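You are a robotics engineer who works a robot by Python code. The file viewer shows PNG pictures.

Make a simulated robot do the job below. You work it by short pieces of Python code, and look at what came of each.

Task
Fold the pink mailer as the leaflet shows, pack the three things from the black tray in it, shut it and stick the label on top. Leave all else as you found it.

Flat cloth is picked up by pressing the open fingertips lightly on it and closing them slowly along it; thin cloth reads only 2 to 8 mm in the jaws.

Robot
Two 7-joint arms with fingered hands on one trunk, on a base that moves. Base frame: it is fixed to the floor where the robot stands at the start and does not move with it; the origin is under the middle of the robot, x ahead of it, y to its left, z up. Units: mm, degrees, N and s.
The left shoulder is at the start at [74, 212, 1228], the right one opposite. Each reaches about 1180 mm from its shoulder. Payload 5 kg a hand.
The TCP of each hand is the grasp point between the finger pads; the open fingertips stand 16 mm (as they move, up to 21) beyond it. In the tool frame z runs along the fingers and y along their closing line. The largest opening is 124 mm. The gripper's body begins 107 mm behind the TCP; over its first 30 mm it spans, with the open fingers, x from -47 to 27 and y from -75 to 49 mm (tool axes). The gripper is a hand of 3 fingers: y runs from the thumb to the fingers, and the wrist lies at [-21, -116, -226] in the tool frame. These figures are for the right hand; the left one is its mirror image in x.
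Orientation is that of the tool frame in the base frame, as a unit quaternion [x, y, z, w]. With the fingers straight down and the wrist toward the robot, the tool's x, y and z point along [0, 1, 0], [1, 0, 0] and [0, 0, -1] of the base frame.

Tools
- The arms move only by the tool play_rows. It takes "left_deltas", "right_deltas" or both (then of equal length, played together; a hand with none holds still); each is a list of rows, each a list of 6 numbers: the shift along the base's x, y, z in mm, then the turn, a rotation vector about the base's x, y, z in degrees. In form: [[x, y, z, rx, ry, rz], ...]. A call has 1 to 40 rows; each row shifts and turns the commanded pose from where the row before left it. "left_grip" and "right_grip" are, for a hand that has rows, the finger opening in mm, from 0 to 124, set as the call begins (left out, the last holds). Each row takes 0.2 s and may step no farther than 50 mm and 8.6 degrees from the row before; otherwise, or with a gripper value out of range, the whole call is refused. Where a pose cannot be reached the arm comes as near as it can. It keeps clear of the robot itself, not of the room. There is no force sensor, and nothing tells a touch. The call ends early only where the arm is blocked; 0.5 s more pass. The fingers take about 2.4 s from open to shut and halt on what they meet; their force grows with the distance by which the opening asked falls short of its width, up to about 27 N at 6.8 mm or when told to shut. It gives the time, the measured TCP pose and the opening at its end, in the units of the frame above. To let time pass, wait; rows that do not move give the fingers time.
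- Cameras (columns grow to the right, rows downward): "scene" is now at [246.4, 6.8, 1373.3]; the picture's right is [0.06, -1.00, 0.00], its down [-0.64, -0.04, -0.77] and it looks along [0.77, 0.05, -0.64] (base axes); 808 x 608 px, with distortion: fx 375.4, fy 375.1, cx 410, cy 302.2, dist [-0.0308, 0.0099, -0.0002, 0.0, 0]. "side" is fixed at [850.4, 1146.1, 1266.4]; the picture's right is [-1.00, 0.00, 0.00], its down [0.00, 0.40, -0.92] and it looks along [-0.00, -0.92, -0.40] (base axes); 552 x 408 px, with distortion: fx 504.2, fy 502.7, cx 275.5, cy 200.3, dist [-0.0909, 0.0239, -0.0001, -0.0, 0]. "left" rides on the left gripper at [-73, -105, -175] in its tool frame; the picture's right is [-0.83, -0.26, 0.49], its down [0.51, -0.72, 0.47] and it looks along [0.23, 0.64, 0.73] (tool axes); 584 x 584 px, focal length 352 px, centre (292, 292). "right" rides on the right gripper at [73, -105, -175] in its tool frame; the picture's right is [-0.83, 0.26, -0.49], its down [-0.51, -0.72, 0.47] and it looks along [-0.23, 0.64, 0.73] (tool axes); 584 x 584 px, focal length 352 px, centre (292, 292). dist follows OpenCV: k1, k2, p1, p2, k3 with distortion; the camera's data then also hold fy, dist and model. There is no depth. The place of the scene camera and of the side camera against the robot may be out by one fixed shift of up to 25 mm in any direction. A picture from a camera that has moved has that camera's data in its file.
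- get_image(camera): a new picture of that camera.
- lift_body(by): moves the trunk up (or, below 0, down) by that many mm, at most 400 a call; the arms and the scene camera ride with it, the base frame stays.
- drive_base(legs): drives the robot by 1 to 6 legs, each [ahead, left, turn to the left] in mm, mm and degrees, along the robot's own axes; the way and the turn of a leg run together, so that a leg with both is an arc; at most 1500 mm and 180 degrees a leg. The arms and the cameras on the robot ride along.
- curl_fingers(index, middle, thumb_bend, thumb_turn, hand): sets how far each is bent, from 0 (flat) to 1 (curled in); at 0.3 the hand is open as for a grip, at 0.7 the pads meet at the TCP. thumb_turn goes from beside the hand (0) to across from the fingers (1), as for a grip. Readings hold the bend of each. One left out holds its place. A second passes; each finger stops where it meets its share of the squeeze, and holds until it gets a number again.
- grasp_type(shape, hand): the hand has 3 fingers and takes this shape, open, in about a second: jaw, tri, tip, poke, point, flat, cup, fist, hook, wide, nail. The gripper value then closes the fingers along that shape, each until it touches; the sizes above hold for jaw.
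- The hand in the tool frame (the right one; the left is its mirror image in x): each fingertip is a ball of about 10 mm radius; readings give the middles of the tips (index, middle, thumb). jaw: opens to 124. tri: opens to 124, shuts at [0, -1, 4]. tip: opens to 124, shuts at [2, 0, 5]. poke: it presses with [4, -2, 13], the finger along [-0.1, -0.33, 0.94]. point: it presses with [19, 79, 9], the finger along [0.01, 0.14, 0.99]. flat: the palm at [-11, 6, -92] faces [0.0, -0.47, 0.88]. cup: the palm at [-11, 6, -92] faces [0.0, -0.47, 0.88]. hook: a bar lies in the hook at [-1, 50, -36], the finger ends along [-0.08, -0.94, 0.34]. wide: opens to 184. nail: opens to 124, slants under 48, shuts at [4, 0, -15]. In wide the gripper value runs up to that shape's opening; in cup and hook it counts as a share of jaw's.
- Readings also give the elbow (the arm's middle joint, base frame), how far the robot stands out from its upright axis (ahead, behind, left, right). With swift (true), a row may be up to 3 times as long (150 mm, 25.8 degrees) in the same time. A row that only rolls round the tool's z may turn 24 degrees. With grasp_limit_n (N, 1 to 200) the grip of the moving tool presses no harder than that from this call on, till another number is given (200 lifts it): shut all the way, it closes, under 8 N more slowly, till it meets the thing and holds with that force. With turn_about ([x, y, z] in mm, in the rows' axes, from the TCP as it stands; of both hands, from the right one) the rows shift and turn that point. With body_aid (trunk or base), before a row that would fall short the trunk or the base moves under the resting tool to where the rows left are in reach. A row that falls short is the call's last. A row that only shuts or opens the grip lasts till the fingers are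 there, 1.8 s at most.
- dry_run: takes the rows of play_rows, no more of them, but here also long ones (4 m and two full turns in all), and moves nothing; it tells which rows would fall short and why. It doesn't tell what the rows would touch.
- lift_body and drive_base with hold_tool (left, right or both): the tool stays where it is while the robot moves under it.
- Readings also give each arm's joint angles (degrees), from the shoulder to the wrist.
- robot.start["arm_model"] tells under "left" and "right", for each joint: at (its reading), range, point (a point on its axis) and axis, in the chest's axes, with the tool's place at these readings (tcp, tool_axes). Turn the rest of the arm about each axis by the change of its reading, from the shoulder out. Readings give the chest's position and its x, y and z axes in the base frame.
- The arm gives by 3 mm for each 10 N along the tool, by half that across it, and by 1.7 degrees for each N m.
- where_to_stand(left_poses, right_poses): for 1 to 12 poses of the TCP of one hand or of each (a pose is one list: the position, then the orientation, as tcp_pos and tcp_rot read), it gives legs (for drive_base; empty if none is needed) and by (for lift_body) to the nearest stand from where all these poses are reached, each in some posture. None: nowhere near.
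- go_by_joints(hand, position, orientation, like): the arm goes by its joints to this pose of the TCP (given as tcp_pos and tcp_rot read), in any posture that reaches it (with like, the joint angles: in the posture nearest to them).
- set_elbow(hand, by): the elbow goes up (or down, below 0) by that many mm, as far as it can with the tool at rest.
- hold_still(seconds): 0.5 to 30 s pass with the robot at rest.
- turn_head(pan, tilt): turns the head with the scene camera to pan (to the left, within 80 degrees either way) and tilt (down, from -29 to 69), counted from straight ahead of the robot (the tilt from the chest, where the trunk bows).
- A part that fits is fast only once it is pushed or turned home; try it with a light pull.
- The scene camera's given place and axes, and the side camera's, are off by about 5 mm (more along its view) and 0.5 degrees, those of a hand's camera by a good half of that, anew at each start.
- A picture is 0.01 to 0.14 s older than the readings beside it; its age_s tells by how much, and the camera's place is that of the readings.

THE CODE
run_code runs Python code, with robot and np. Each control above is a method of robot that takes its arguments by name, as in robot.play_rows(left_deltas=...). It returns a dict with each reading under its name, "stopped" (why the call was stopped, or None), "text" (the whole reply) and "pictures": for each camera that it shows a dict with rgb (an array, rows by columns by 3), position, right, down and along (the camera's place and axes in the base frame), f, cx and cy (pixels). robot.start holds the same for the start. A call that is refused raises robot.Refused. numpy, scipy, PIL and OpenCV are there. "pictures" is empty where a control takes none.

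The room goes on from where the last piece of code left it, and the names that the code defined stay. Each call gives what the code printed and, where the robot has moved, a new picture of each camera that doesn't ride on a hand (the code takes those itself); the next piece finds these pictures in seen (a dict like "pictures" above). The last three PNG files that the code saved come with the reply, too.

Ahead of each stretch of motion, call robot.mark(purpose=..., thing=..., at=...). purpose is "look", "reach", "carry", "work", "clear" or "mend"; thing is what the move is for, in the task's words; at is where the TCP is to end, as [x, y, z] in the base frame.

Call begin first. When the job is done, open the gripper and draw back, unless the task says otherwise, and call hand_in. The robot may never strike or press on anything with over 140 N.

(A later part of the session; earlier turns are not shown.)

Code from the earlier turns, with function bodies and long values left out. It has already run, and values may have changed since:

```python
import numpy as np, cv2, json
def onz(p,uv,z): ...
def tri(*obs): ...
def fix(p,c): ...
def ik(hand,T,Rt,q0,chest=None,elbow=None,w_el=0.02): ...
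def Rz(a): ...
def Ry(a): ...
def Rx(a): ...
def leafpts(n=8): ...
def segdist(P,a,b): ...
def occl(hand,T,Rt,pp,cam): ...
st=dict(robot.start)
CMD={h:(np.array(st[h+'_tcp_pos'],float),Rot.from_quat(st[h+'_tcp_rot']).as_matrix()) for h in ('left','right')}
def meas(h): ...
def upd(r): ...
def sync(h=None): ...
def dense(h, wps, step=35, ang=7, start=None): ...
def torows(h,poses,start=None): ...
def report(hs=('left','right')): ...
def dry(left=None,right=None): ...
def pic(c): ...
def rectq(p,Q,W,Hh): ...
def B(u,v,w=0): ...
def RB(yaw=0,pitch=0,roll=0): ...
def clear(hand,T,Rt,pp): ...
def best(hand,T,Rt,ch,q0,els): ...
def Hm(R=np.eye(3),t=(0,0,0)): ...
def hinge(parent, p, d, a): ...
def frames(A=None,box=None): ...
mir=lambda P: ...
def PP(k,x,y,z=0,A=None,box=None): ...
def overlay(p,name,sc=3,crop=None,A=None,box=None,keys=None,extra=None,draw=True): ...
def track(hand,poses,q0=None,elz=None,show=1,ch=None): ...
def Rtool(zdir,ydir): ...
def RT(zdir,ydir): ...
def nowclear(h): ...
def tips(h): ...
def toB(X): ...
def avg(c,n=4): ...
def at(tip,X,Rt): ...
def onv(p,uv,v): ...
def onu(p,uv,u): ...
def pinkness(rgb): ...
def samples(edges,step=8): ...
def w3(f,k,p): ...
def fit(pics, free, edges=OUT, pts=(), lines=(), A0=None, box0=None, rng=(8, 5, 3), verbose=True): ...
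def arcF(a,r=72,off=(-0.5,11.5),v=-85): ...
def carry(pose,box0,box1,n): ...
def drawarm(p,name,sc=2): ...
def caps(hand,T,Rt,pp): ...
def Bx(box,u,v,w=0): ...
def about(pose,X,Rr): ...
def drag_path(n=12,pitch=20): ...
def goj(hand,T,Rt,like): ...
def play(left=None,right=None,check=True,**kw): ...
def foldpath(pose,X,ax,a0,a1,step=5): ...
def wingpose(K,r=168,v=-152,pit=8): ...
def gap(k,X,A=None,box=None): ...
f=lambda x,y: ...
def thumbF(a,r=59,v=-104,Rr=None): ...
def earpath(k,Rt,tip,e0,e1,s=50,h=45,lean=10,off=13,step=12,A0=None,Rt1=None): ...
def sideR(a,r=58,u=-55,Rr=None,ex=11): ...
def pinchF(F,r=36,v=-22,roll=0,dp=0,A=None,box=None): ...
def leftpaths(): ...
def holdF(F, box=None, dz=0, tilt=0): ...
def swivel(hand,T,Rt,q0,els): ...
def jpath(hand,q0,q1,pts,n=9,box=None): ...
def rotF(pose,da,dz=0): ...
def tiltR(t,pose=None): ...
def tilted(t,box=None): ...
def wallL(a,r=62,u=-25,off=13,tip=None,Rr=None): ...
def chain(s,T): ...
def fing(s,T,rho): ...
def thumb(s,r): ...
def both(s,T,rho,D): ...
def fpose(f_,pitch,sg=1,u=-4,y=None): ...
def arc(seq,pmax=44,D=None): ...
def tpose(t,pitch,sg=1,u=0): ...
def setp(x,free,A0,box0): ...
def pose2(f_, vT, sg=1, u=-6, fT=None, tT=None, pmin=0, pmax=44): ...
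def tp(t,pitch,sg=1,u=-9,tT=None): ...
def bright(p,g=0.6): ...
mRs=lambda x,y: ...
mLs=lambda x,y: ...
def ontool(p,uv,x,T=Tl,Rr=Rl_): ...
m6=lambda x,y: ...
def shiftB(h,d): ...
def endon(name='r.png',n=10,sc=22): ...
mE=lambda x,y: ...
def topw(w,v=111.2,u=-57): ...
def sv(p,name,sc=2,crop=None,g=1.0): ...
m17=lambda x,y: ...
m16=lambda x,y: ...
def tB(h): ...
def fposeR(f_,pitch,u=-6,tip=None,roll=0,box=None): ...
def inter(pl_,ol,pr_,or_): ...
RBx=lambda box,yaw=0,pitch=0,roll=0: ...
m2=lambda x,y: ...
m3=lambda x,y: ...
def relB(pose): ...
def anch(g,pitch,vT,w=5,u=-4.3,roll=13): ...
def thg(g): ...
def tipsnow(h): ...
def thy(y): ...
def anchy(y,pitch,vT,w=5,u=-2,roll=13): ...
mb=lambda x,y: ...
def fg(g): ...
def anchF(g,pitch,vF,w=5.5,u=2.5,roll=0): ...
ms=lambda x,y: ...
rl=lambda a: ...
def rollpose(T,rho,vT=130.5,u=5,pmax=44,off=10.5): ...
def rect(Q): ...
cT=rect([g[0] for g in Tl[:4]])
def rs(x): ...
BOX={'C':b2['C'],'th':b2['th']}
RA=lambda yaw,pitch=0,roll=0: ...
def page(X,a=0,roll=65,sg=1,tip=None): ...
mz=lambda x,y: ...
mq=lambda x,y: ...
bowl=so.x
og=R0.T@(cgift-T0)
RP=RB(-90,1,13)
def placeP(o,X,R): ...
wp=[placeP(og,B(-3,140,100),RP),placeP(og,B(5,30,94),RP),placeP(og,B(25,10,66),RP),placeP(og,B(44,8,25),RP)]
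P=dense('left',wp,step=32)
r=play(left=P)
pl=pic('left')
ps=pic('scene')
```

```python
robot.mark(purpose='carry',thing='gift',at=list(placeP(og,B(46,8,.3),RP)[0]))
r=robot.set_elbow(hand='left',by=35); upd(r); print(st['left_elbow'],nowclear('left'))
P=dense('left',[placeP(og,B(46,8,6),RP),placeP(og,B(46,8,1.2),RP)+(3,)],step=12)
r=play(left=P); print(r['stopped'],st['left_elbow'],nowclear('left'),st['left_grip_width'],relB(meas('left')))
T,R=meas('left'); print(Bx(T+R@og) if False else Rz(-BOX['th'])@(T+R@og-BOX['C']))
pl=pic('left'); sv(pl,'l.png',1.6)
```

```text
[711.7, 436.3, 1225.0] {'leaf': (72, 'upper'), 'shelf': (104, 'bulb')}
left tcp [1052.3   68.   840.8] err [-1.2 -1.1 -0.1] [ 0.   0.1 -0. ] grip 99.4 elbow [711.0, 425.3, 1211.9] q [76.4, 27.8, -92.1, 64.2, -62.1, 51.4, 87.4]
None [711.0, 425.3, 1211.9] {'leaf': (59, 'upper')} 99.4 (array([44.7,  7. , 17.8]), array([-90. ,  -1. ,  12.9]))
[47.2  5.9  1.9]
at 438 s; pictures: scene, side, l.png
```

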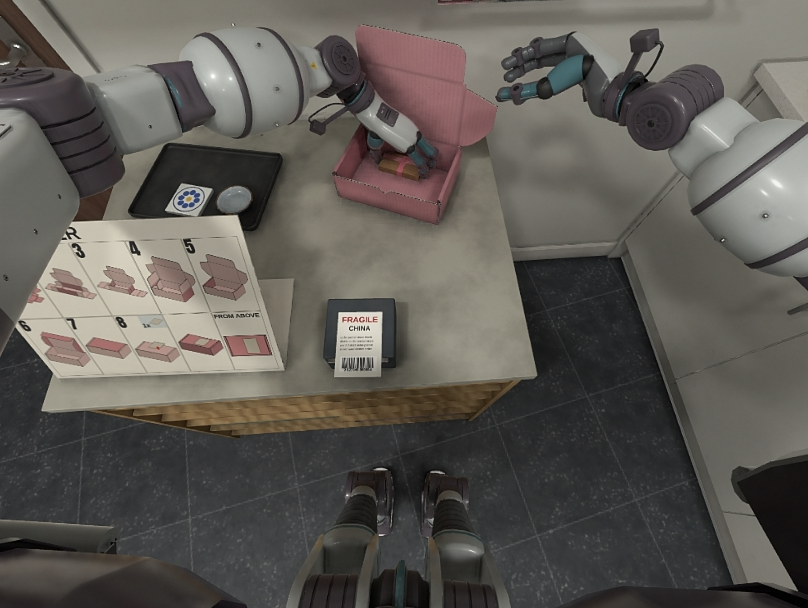

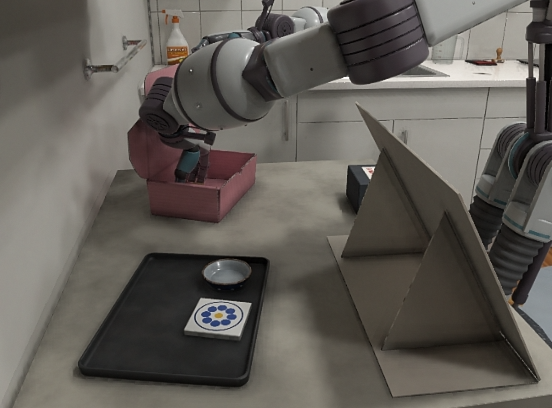

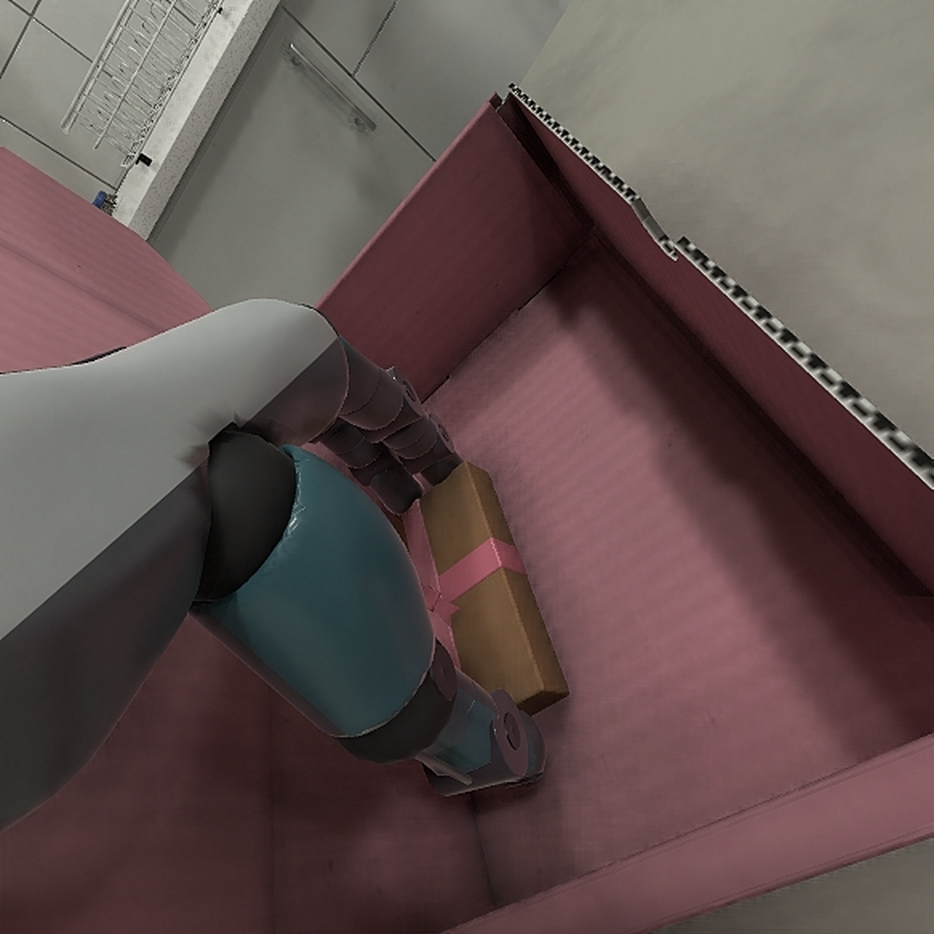

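```python
for g in (112,96,88,79,70): print(g,np.round(fg(g),1),np.round(thg(g),1))
print(cT,bowl)
RT=RA(-99.8,0.5,0)
print(RT.round(3))
pT=np.array([932,541.5,842.5])+RT@np.array([0,-3,0])
wp=[(B(38,7,45),RP),(B(10,15,105),RP),(B(-25,110,122),RB(-88,1,8)),(np.array([965,400,935.]),RA(-101,0,2)),(pT+[0,0,45],RT)]
P=dense('left',wp,step=40); print(len(P))
o=track('left',P+[(pT,RT)],show=1)
```

```text
112 [ 3.5 65.4  4.8] [  0.  -66.    2.8]
96 [ 3.5 57.5  4.8] [  0.  -58.1   3.3]
88 [ 3.5 53.6  4.8] [  0.  -54.1   3.5]
79 [ 3.5 49.1  4.8] [  0.  -49.7   3.8]
70 [ 3.5 44.6  4.8] [  0.  -45.2   4. ]
[931.3 541.5 836.2] [929.2 433.1 845.5  40.8]
[[ 1.  -0.2 -0. ]
 [-0.2 -1.  -0. ]
 [ 0.   0.  -1. ]]
16
0 [1046.   70.  868.] [ 78.  30. -91.  68. -64.  52.  91.] 0.0 [ 709.  440. 1225.] {'leaf': (70, 'upper'), 'shelf': (103, 'bulb')}
1 [1034.   78.  898.] [ 79.  33. -90.  74. -66.  53.  95.] 0.0 [ 701.  462. 1238.] {'leaf': (83, 'upper'), 'shelf': (86, 'bulb')}
2 [1021.   86.  928.] [ 80.  36. -89.  79. -67.  54.  98.] 0.0 [ 693.  482. 1250.] {'leaf': (94, 'upper'), 'shelf': (71, 'bulb')}
3 [1019.  119.  934.] [ 80.  38. -88.  78. -66.  56.  97.] 0.0 [ 683.  499. 1255.] {'leaf': (98, 'upper'), 'shelf': (65, 'bulb')}
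4 [1017.  153.  939.] [ 80.  40. -88.  78. -65.  59.  96.] 0.0 [ 673.  514. 1259.] {'leaf': (103, 'upper'), 'shelf': (60, 'bulb')}
5 [1015.  187.  945.] [ 80.  42. -87.  77. -63.  62.  95.] 0.0 [ 664.  528. 1263.] {'leaf': (108, 'upper'), 'shelf': (55, 'bulb')}
6 [1007.  222.  943.] [ 80.  45. -87.  78. -63.  63.  94.] 0.0 [ 650.  545. 1266.] {'leaf': (112, 'upper'), 'shelf': (58, 'bulb')}
7 [998. 258. 942.] [ 80.  47. -87.  77. -62.  65.  92.] 0.0 [ 635.  561. 1269.] {'leaf': (117, 'upper'), 'shelf': (61, 'bulb')}
8 [990. 293. 940.] [ 80.  50. -87.  77. -61.  67.  91.] 0.0 [ 622.  575. 1272.] {'leaf': (116, 'fore'), 'shelf': (65, 'bulb')}
9 [982. 329. 938.] [ 79.  52. -87.  76. -60.  68.  89.] 0.0 [ 608.  588. 1275.] {'leaf': (115, 'fore'), 'shelf': (68, 'bulb')}
10 [973. 364. 937.] [ 79.  54. -87.  75. -59.  70.  87.] 0.0 [ 596.  599. 1277.] {'leaf': (113, 'bulb'), 'shelf': (72, 'bulb')}
11 [965. 400. 935.] [ 79.  56. -87.  73. -58.  72.  85.] 0.0 [ 585.  608. 1280.] {'leaf': (109, 'bulb'), 'shelf': (75, 'bulb')}
12 [957. 436. 923.] [ 78.  57. -87.  71. -57.  74.  81.] 0.0 [ 575.  615. 1279.] {'leaf': (100, 'bulb'), 'shelf': (84, 'bulb')}
13 [949. 472. 911.] [ 77.  58. -88.  67. -56.  75.  78.] 0.0 [ 568.  619. 1277.] {'leaf': (92, 'bulb'), 'shelf': (92, 'bulb')}
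14 [941. 508. 899.] [ 76.  59. -88.  64. -55.  77.  74.] 0.0 [ 563.  622. 1274.] {'leaf': (84, 'bulb'), 'shelf': (100, 'bulb')}
15 [933. 544. 887.] [ 75.  59. -88.  59. -53.  79.  70.] 0.0 [ 561.  622. 1270.] {'leaf': (77, 'bulb'), 'shelf': (108, 'bulb')}
16 [933. 544. 842.] [ 73.  56. -90.  54. -52.  77.  66.] 0.0 [ 573.  608. 1250.] {'leaf': (62, 'fore')}
at 438 s; pictures: none, as the robot has not moved
```

```python
robot.mark(purpose='clear',thing='gift',at=list(B(10,15,105)))
r=play(left=[CMD['left']],lg=113); print(st['left_grip_width'])
P=dense('left',[(B(43,7,40),RP),(B(10,15,105),RP)],step=32)
r=play(left=P); print(r['stopped'],st['left_elbow'],nowclear('left'))
assert r['stopped'] is None and nowclear('left').get('shelf',(120,))[0]>45
robot.mark(purpose='reach',thing='tile',at=list(pT))
P=dense('left',[(B(-25,110,120),RB(-88,1,8)),(np.array([965,400,935.]),RA(-101,0,2)),(pT+[0,0,42],RT)],step=40)
r=play(left=P,lg=97); print(r['stopped'],st['left_elbow'],nowclear('left'))
pl=pic('left'); pd=pic('side'); ps=pic('scene'); sv(pl,'l.png',2); sv(pd,'d.png',5,(130,200,330,400)); overlay(ps,'s.png',None)
```

```text
left tcp [1052.7   69.5  838.6] err [-0.8  0.4 -2.3] [0.2 0.  0. ] grip 113.6 elbow [713.9, 423.3, 1212.5] q [76.4, 27.8, -92.2, 64.2, -62.3, 51.3, 87.5]
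113.6
left tcp [1020.2   85.7  926.3] err [-1.1  0.1 -1.7] [0.2 0.  0. ] grip 113.5 elbow [695.7, 483.1, 1265.9] q [82.5, 35.7, -93.2, 79.0, -64.5, 51.5, 97.1]
None [695.7, 483.1, 1265.9] {'leaf': (109, 'upper'), 'shelf': (67, 'bulb')}
left tcp [930.2 542.8 887. ] err [-2.3 -1.7  2.5] [ 0.3 -0.2 -0.2] grip 96.3 elbow [561.2, 624.8, 1279.5] q [77.2, 59.2, -91.4, 60.1, -52.0, 78.0, 69.4]
None [561.2, 624.8, 1279.5] {'leaf': (77, 'bulb'), 'shelf': (108, 'bulb')}
s.png crop (307, 4, 516, 244) sc 5.0
at 445 s; pictures: scene, side, l.png, d.png, s.png
```

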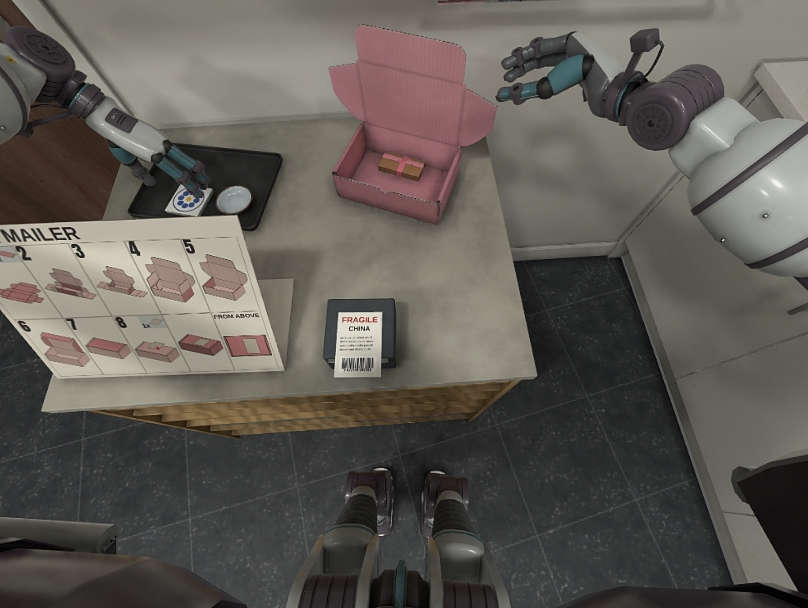

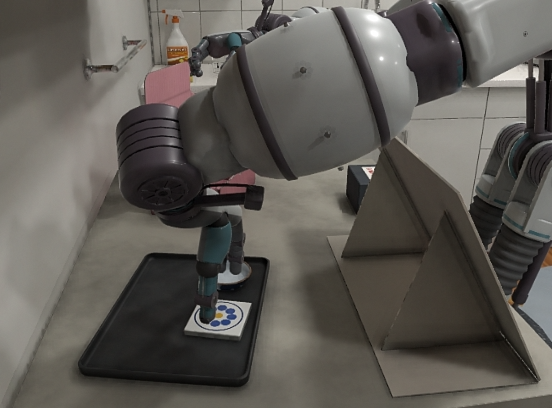

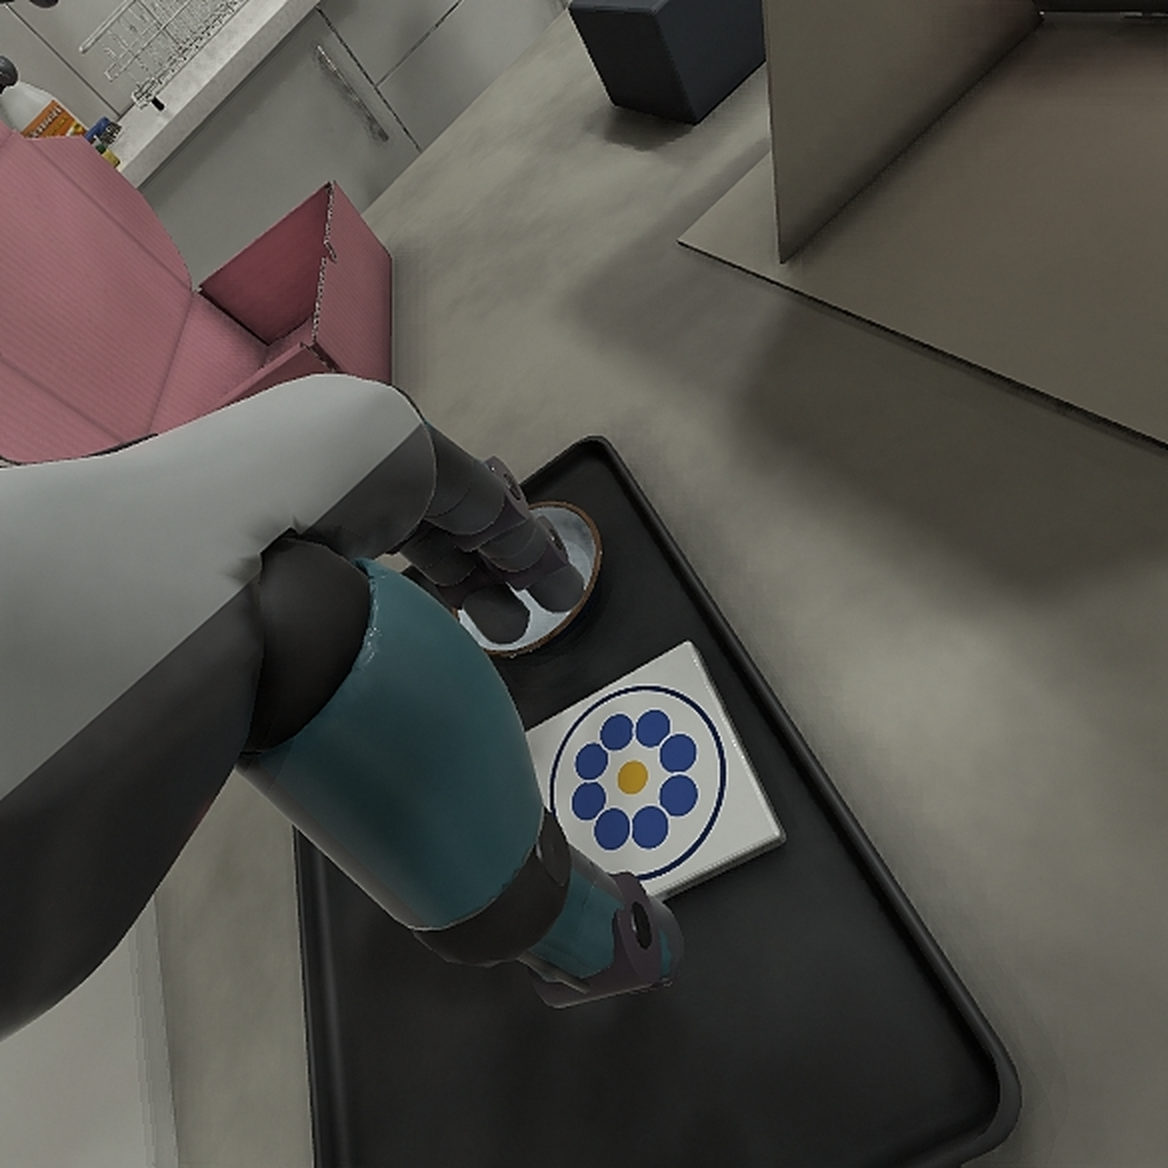

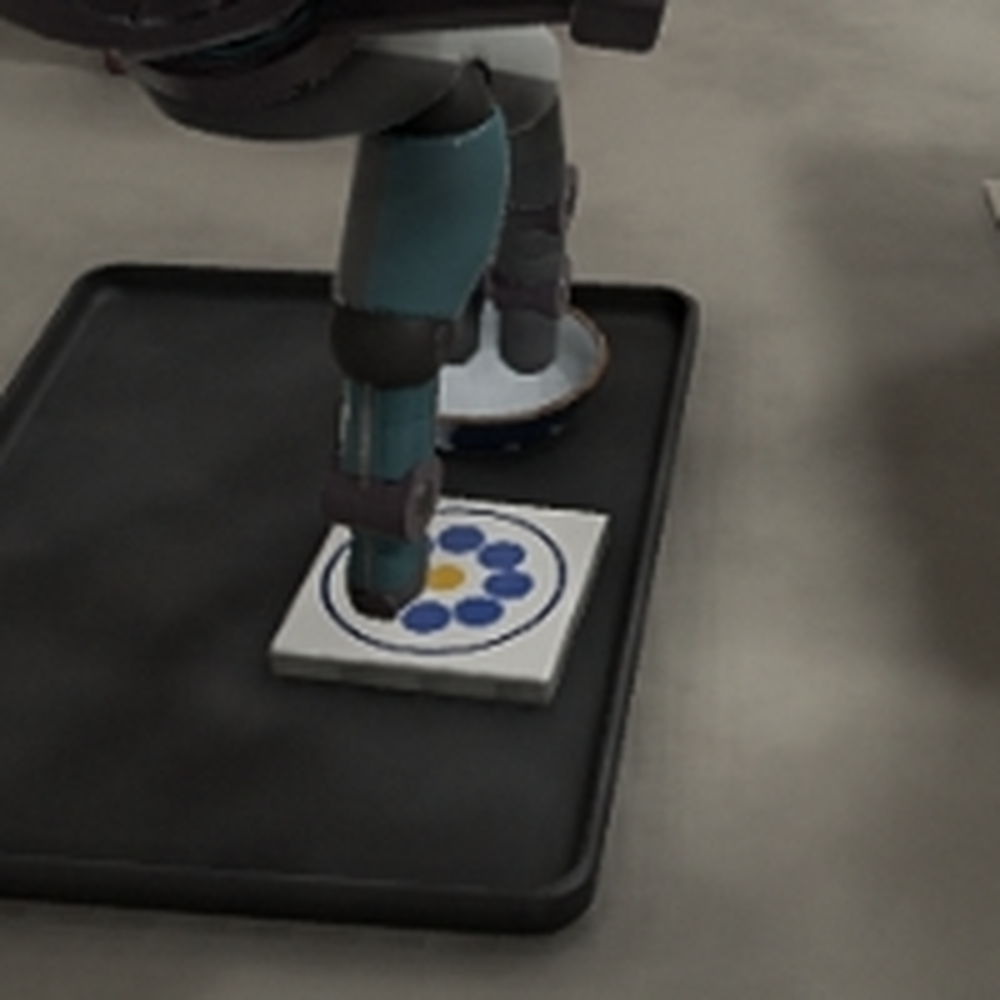

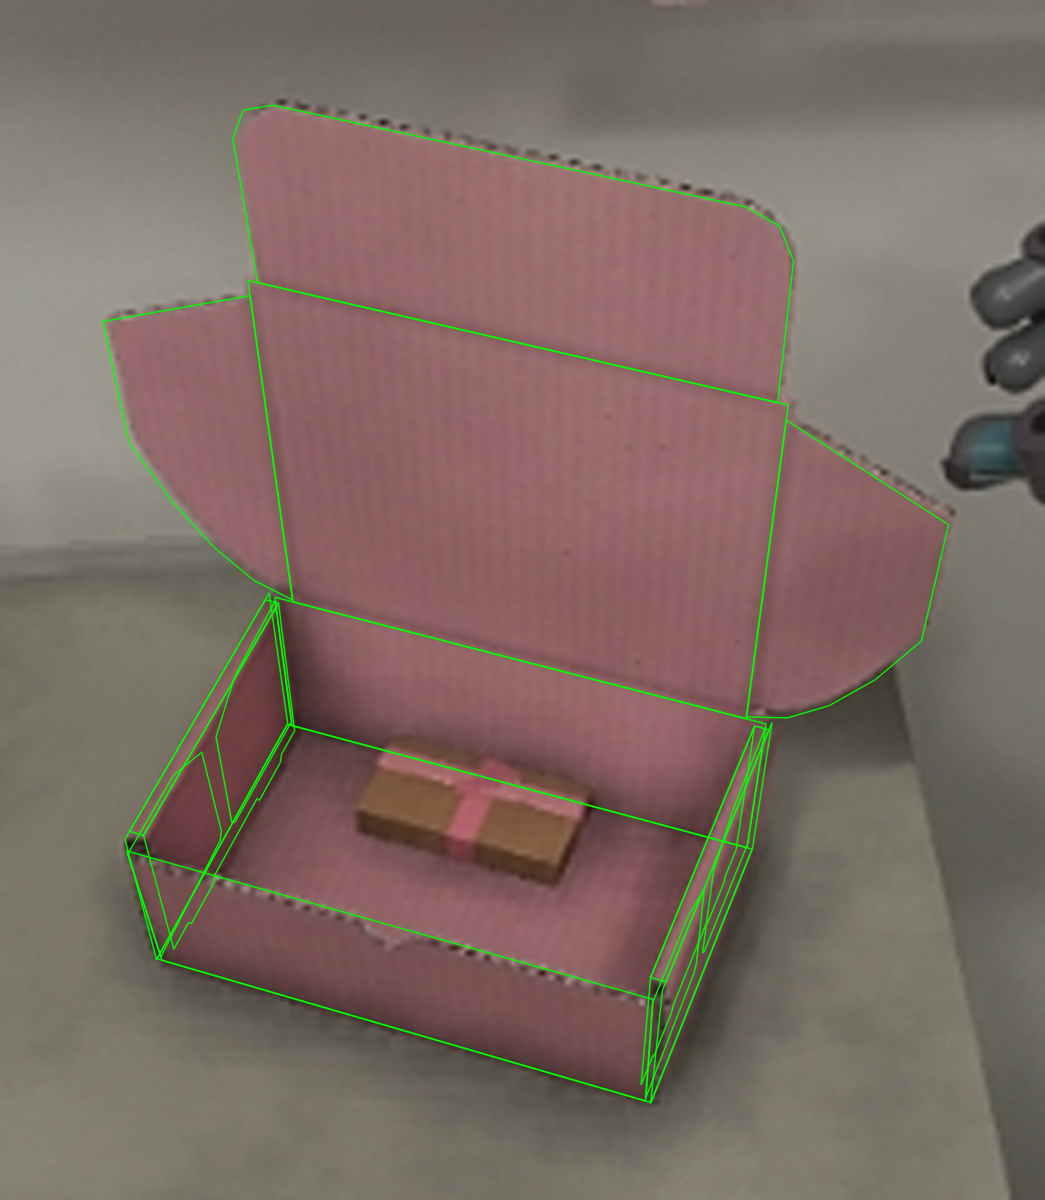

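```python
L=lambda x,y:np.array([(x+.5)/2-.5,(y+.5)/2-.5]); D=lambda x,y:np.array([130+(x+.5)/5-.5,200+(y+.5)/5-.5])
print(tri((pl,L(632.5,777)),(pd,D(443,577))), tri((pl,L(692,642)),(pd,D(609,515))), tri((pl,L(785,836)),(pd,D(553,683))))
for z in (835.5,):
    print([onz(pl,L(*q),z).round(1) for q in [(632.5,777),(692,642),(785,836),(530,730),(655,892)]])
print(onz(pl,L(510,657),845.5),onz(pl,L(602,550),845.5))
print(tips('left') if True else 0, st['left_fingertips'], meas('left')[0])
```

```text
(array([932.6, 543.8, 839.4]), [0.4, 0.4]) (array([886.6, 514.9, 840.2]), [1.0, 1.0]) (array([899.3, 589.6, 837.7]), [1.2, 1.2])
[array([934.1, 541.7, 835.5]), array([887.9, 511.8, 835.5]), array([900.8, 588.8, 835.5]), array([962.1, 497.4, 835.5]), array([946.3, 579.2, 835.5])]
[952.7 468.5 845.5] [894.6 453.9 845.5]
[[912.8 486.8 881.8]
 [935.7 483.5 882.2]
 [940.9 601.7 884. ]] [[-7.4, 58.1, 5.4], [15.7, 57.4, 5.1], [0.3, -59.9, 2.8]] [930.2 542.8 887. ]
at 445 s; pictures: none, as the robot has not moved
```

```python
RT=RA(-100.3,0.8,0)
print(tips('left')[:,2])
pT=np.array([934,545.0,842.5])
P=dense('left',[(pT+[0,0,10],RT),(pT,RT,4)],step=16)
r=play(left=P); print(r['stopped'],nowclear('left'),tips('left'),st['left_fingertips'])
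pl=pic('left'); pd=pic('side'); sv(pl,'l.png',4,(180,200,430,520)); sv(pd,'d.png',7,(160,240,290,370))
```

```text
[881.8 882.2 884. ]
left tcp [933.8 546.6 842. ] err [-0.2  1.6 -0.5] [-0.  -0.1 -0.3] grip 96.3 elbow [577.8, 607.7, 1251.8] q [73.7, 55.5, -90.9, 53.5, -50.9, 77.9, 64.6]
None {'leaf': (63, 'fore')} [[915.9 490.8 837.4]
 [938.7 487.2 837.7]
 [945.1 605.4 838.4]] [[-7.4, 58.1, 5.4], [15.7, 57.4, 5.1], [0.3, -59.9, 2.8]]
at 446 s; pictures: scene, side, l.png, d.png
```

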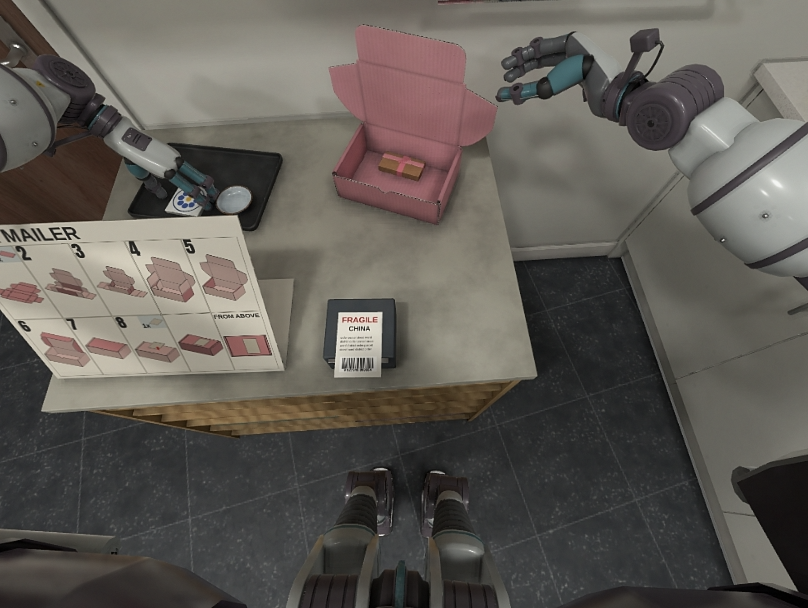

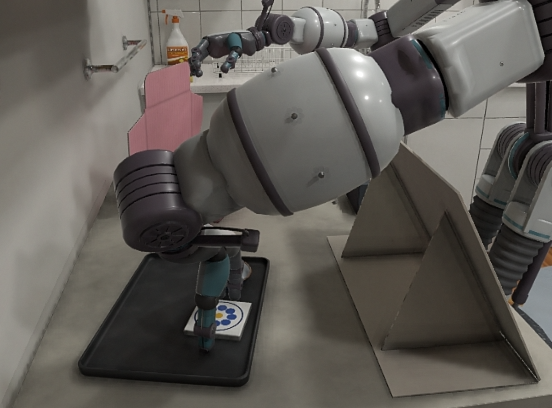

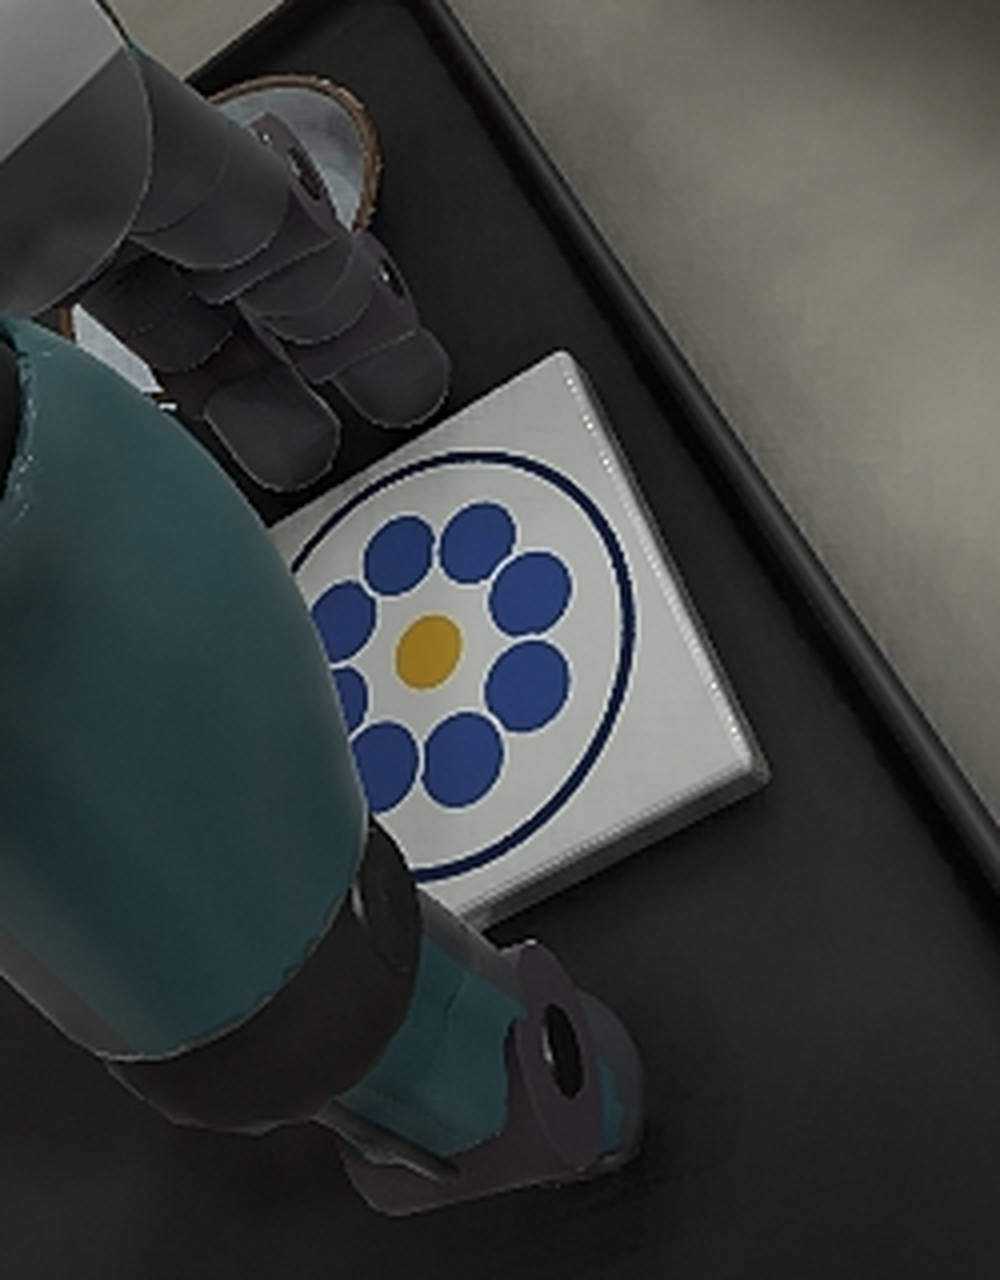

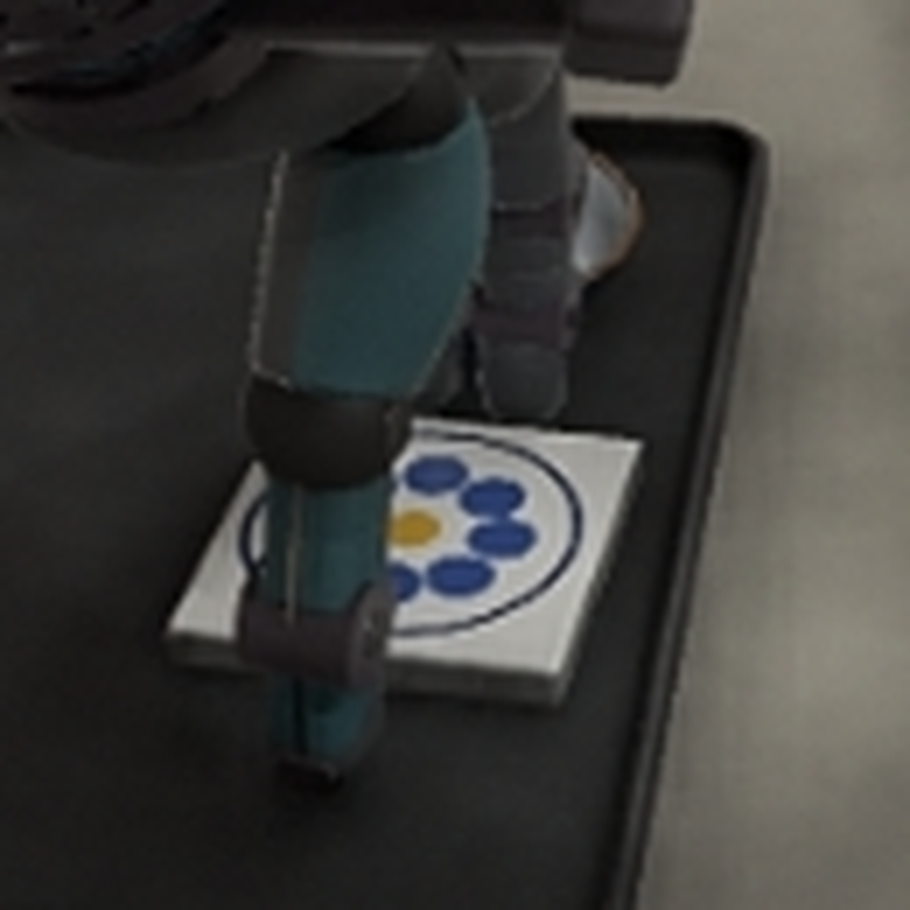

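```python
pT2=np.array([933.6,542.3,840.8])
r=play(left=[(pT2,RT)],lg=90,grasp_limit_n=12); print(tips('left'),st['left_fingertips'])
```

```text
left tcp [933.1 542.8 840.4] err [-0.5  0.5 -0.4] [-0.  -0.1 -0.1] grip 88.4 elbow [574.3, 605.4, 1250.1] q [73.5, 55.6, -90.9, 53.8, -50.9, 77.6, 64.8]
[[915.1 489.8 835.7]
 [938.9 485.7 836.3]
 [943.1 597.  836.9]] [[-8.1, 55.3, 5.5], [16.0, 55.0, 4.9], [0.0, -55.2, 2.7]]
at 447 s; pictures: scene, side
```

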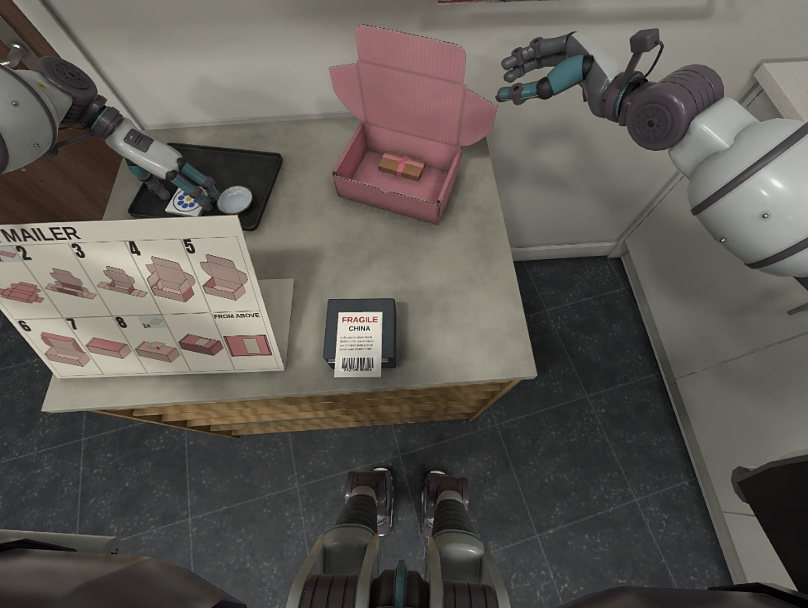

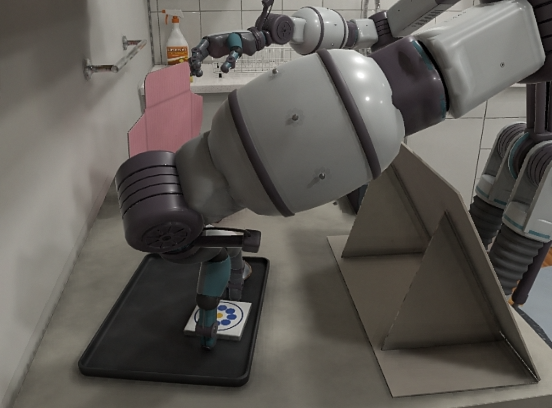

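```python
pT2=np.array([933.6,542.3,838.6])
r=play(left=[(pT2,RT)],lg=85); print(tips('left'),st['left_fingertips'])
pl=pic('left'); sv(pl,'l.png',4,(180,200,430,520))
```

```text
left tcp [933.3 544.5 839.9] err [-0.3  2.2  1.3] [ 0.2 -0.1 -0.1] grip 83.8 elbow [577.5, 602.7, 1251.4] q [73.5, 55.4, -91.0, 53.8, -51.1, 77.5, 64.9]
[[915.8 495.5 835. ]
 [938.5 489.4 835.7]
 [943.4 597.4 836.8]] [[-8.3, 51.3, 5.4], [15.1, 53.2, 4.7], [0.3, -53.9, 2.6]]
at 448 s; pictures: scene, side, l.png
```

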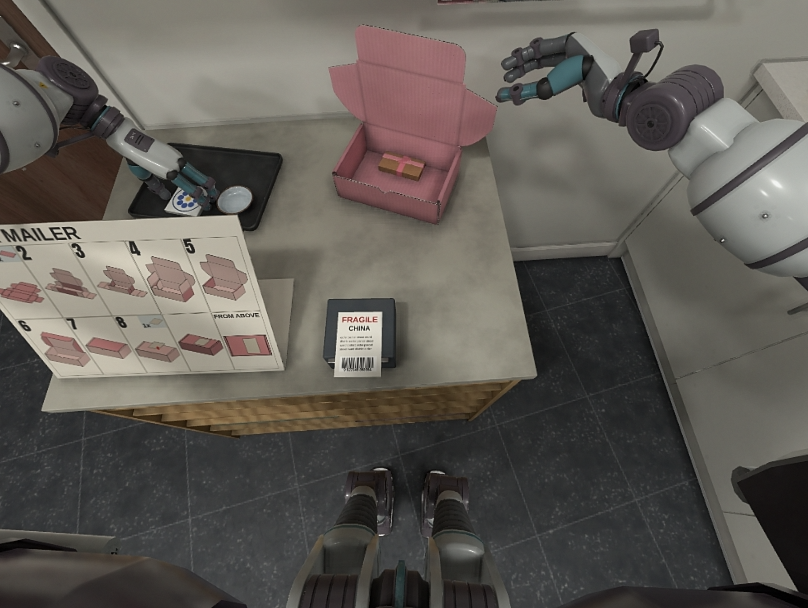

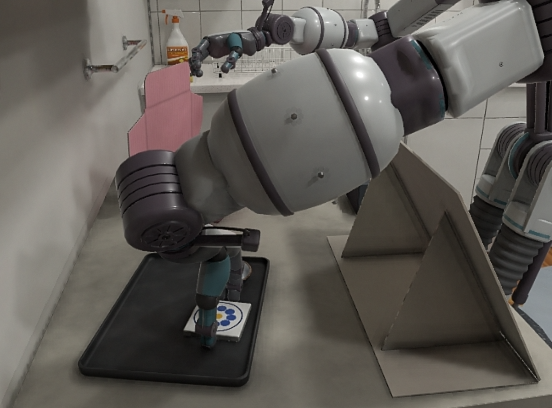

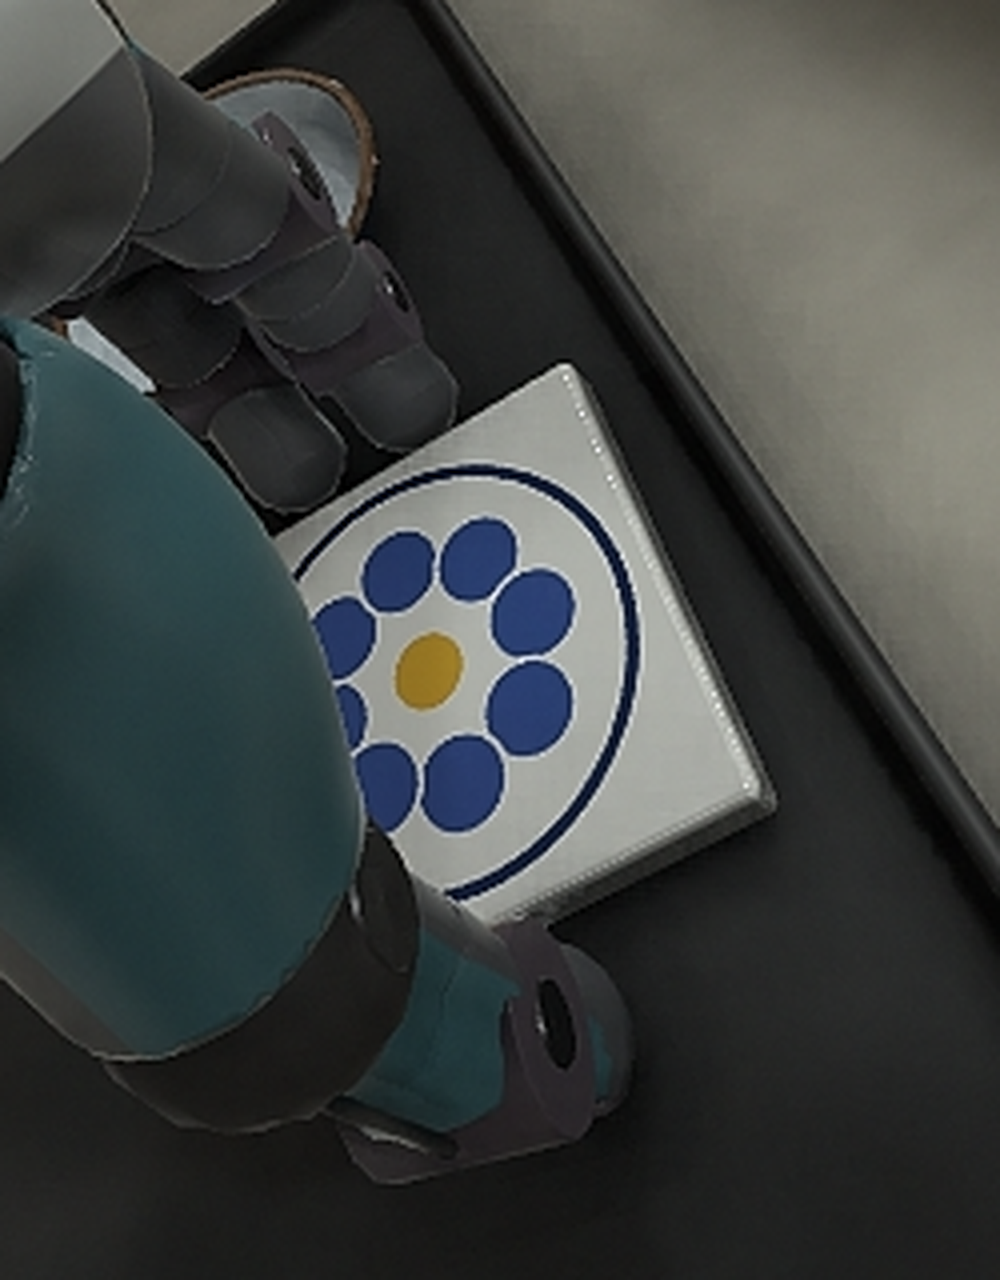

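```python
pT2=np.array([933.6,542.8,839.2])
r=play(left=[(pT2,RT)]*3,lg=66,grasp_limit_n=14); print(tips('left'),st['left_fingertips'])
gT=meas('left')
pl=pic('left'); sv(pl,'l.png',4,(180,200,430,520))
```

```text
left tcp [933.9 543.  840.8] err [0.3 0.2 1.6] [ 0.2 -0.1 -0.1] grip 74.0 elbow [577.8, 606.3, 1252.8] q [73.6, 55.5, -90.9, 53.9, -51.1, 77.4, 65.0]
[[917.1 498.5 836. ]
 [940.5 493.7 836.2]
 [942.5 590.3 835.7]] [[-8.5, 46.8, 5.3], [15.4, 47.2, 5.1], [-0.1, -48.1, 4.6]]
at 449 s; pictures: scene, side, l.png
```

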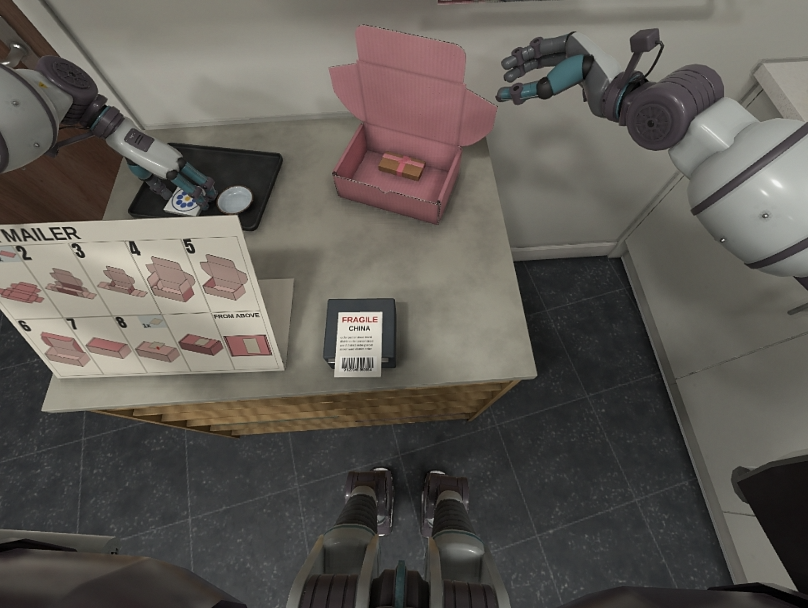

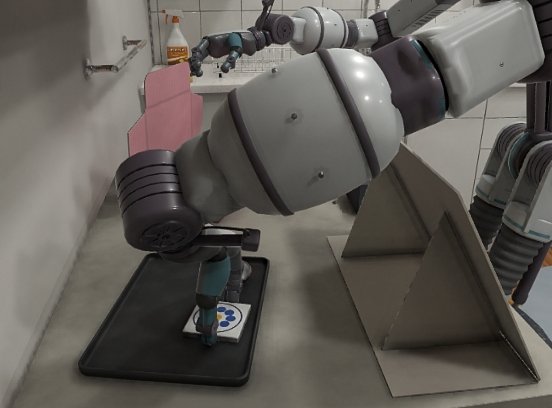

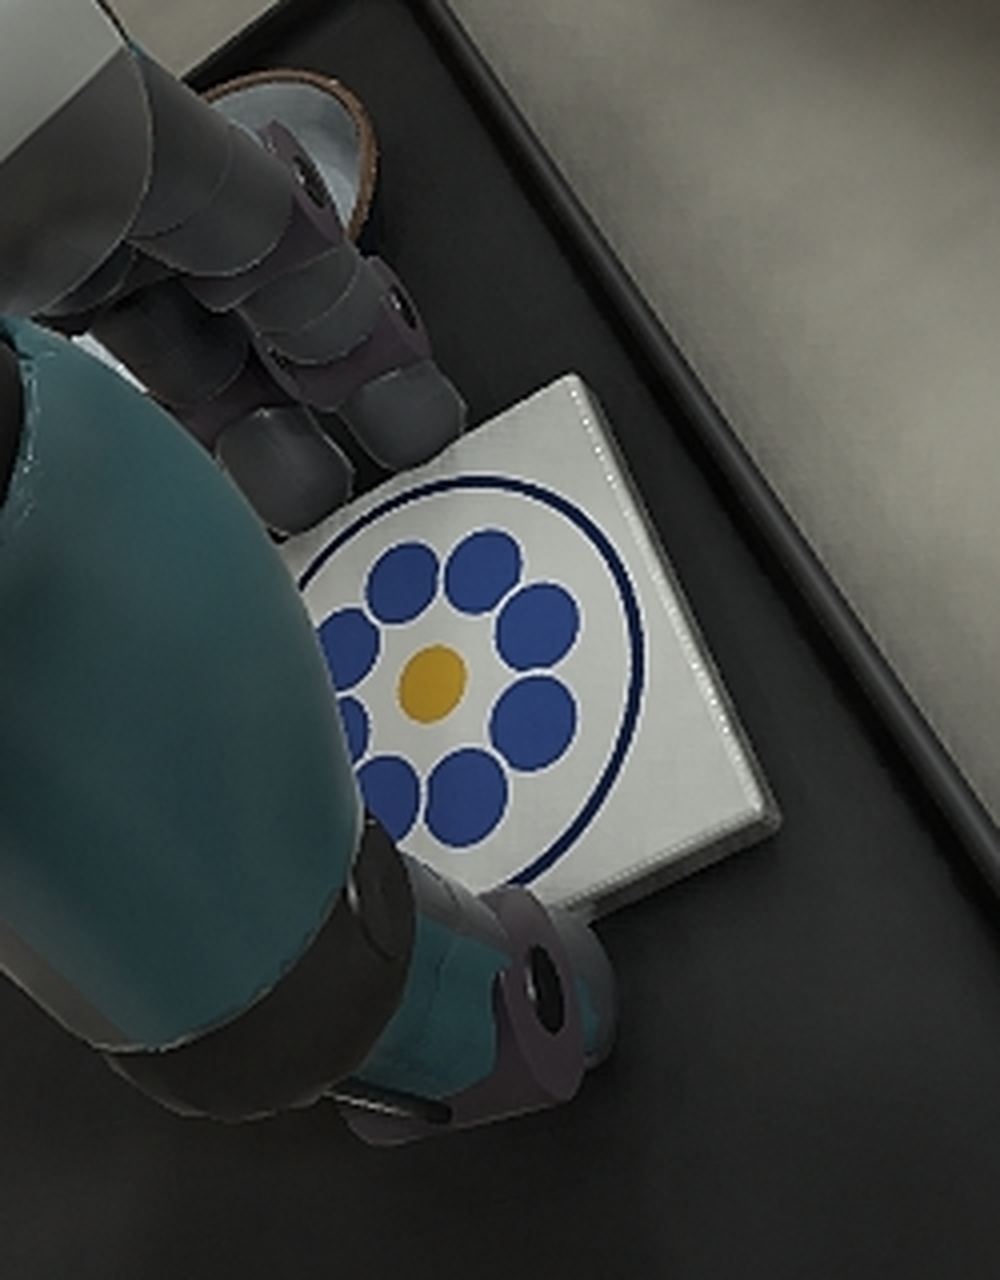

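```python
RPt=RB(-90,0.8,0)
T,R=gT; ot=R.T@(np.array([*onz(pl,np.array([180+433/4,200+684/4]),834.5)[:2],825.7])-T); print(ot)
robot.mark(purpose='carry',thing='tile',at=list(placeP(ot,B(-25,8,.5),RPt)[0]))
P=dense('left',[(pT2+[0,0,8],RT,4),(pT2+[0,0,38],RT,15)])
r=play(left=P); print(st['left_fingertips'])
pl2=pic('left'); sv(pl2,'l.png',4,(180,200,430,520))
```

```text
[ 1.3 -2.2 15.1]
left tcp [933.8 543.9 876.3] err [ 0.2  1.1 -0.9] [ 0.1 -0.1 -0.3] grip 60.0 elbow [565.1, 616.4, 1266.0] q [75.9, 57.8, -90.4, 57.6, -51.9, 78.7, 67.7]
[[-8.9, 41.3, 5.3], [15.5, 42.0, 5.4], [-0.3, -42.0, 3.5]]
at 450 s; pictures: scene, side, l.png
```

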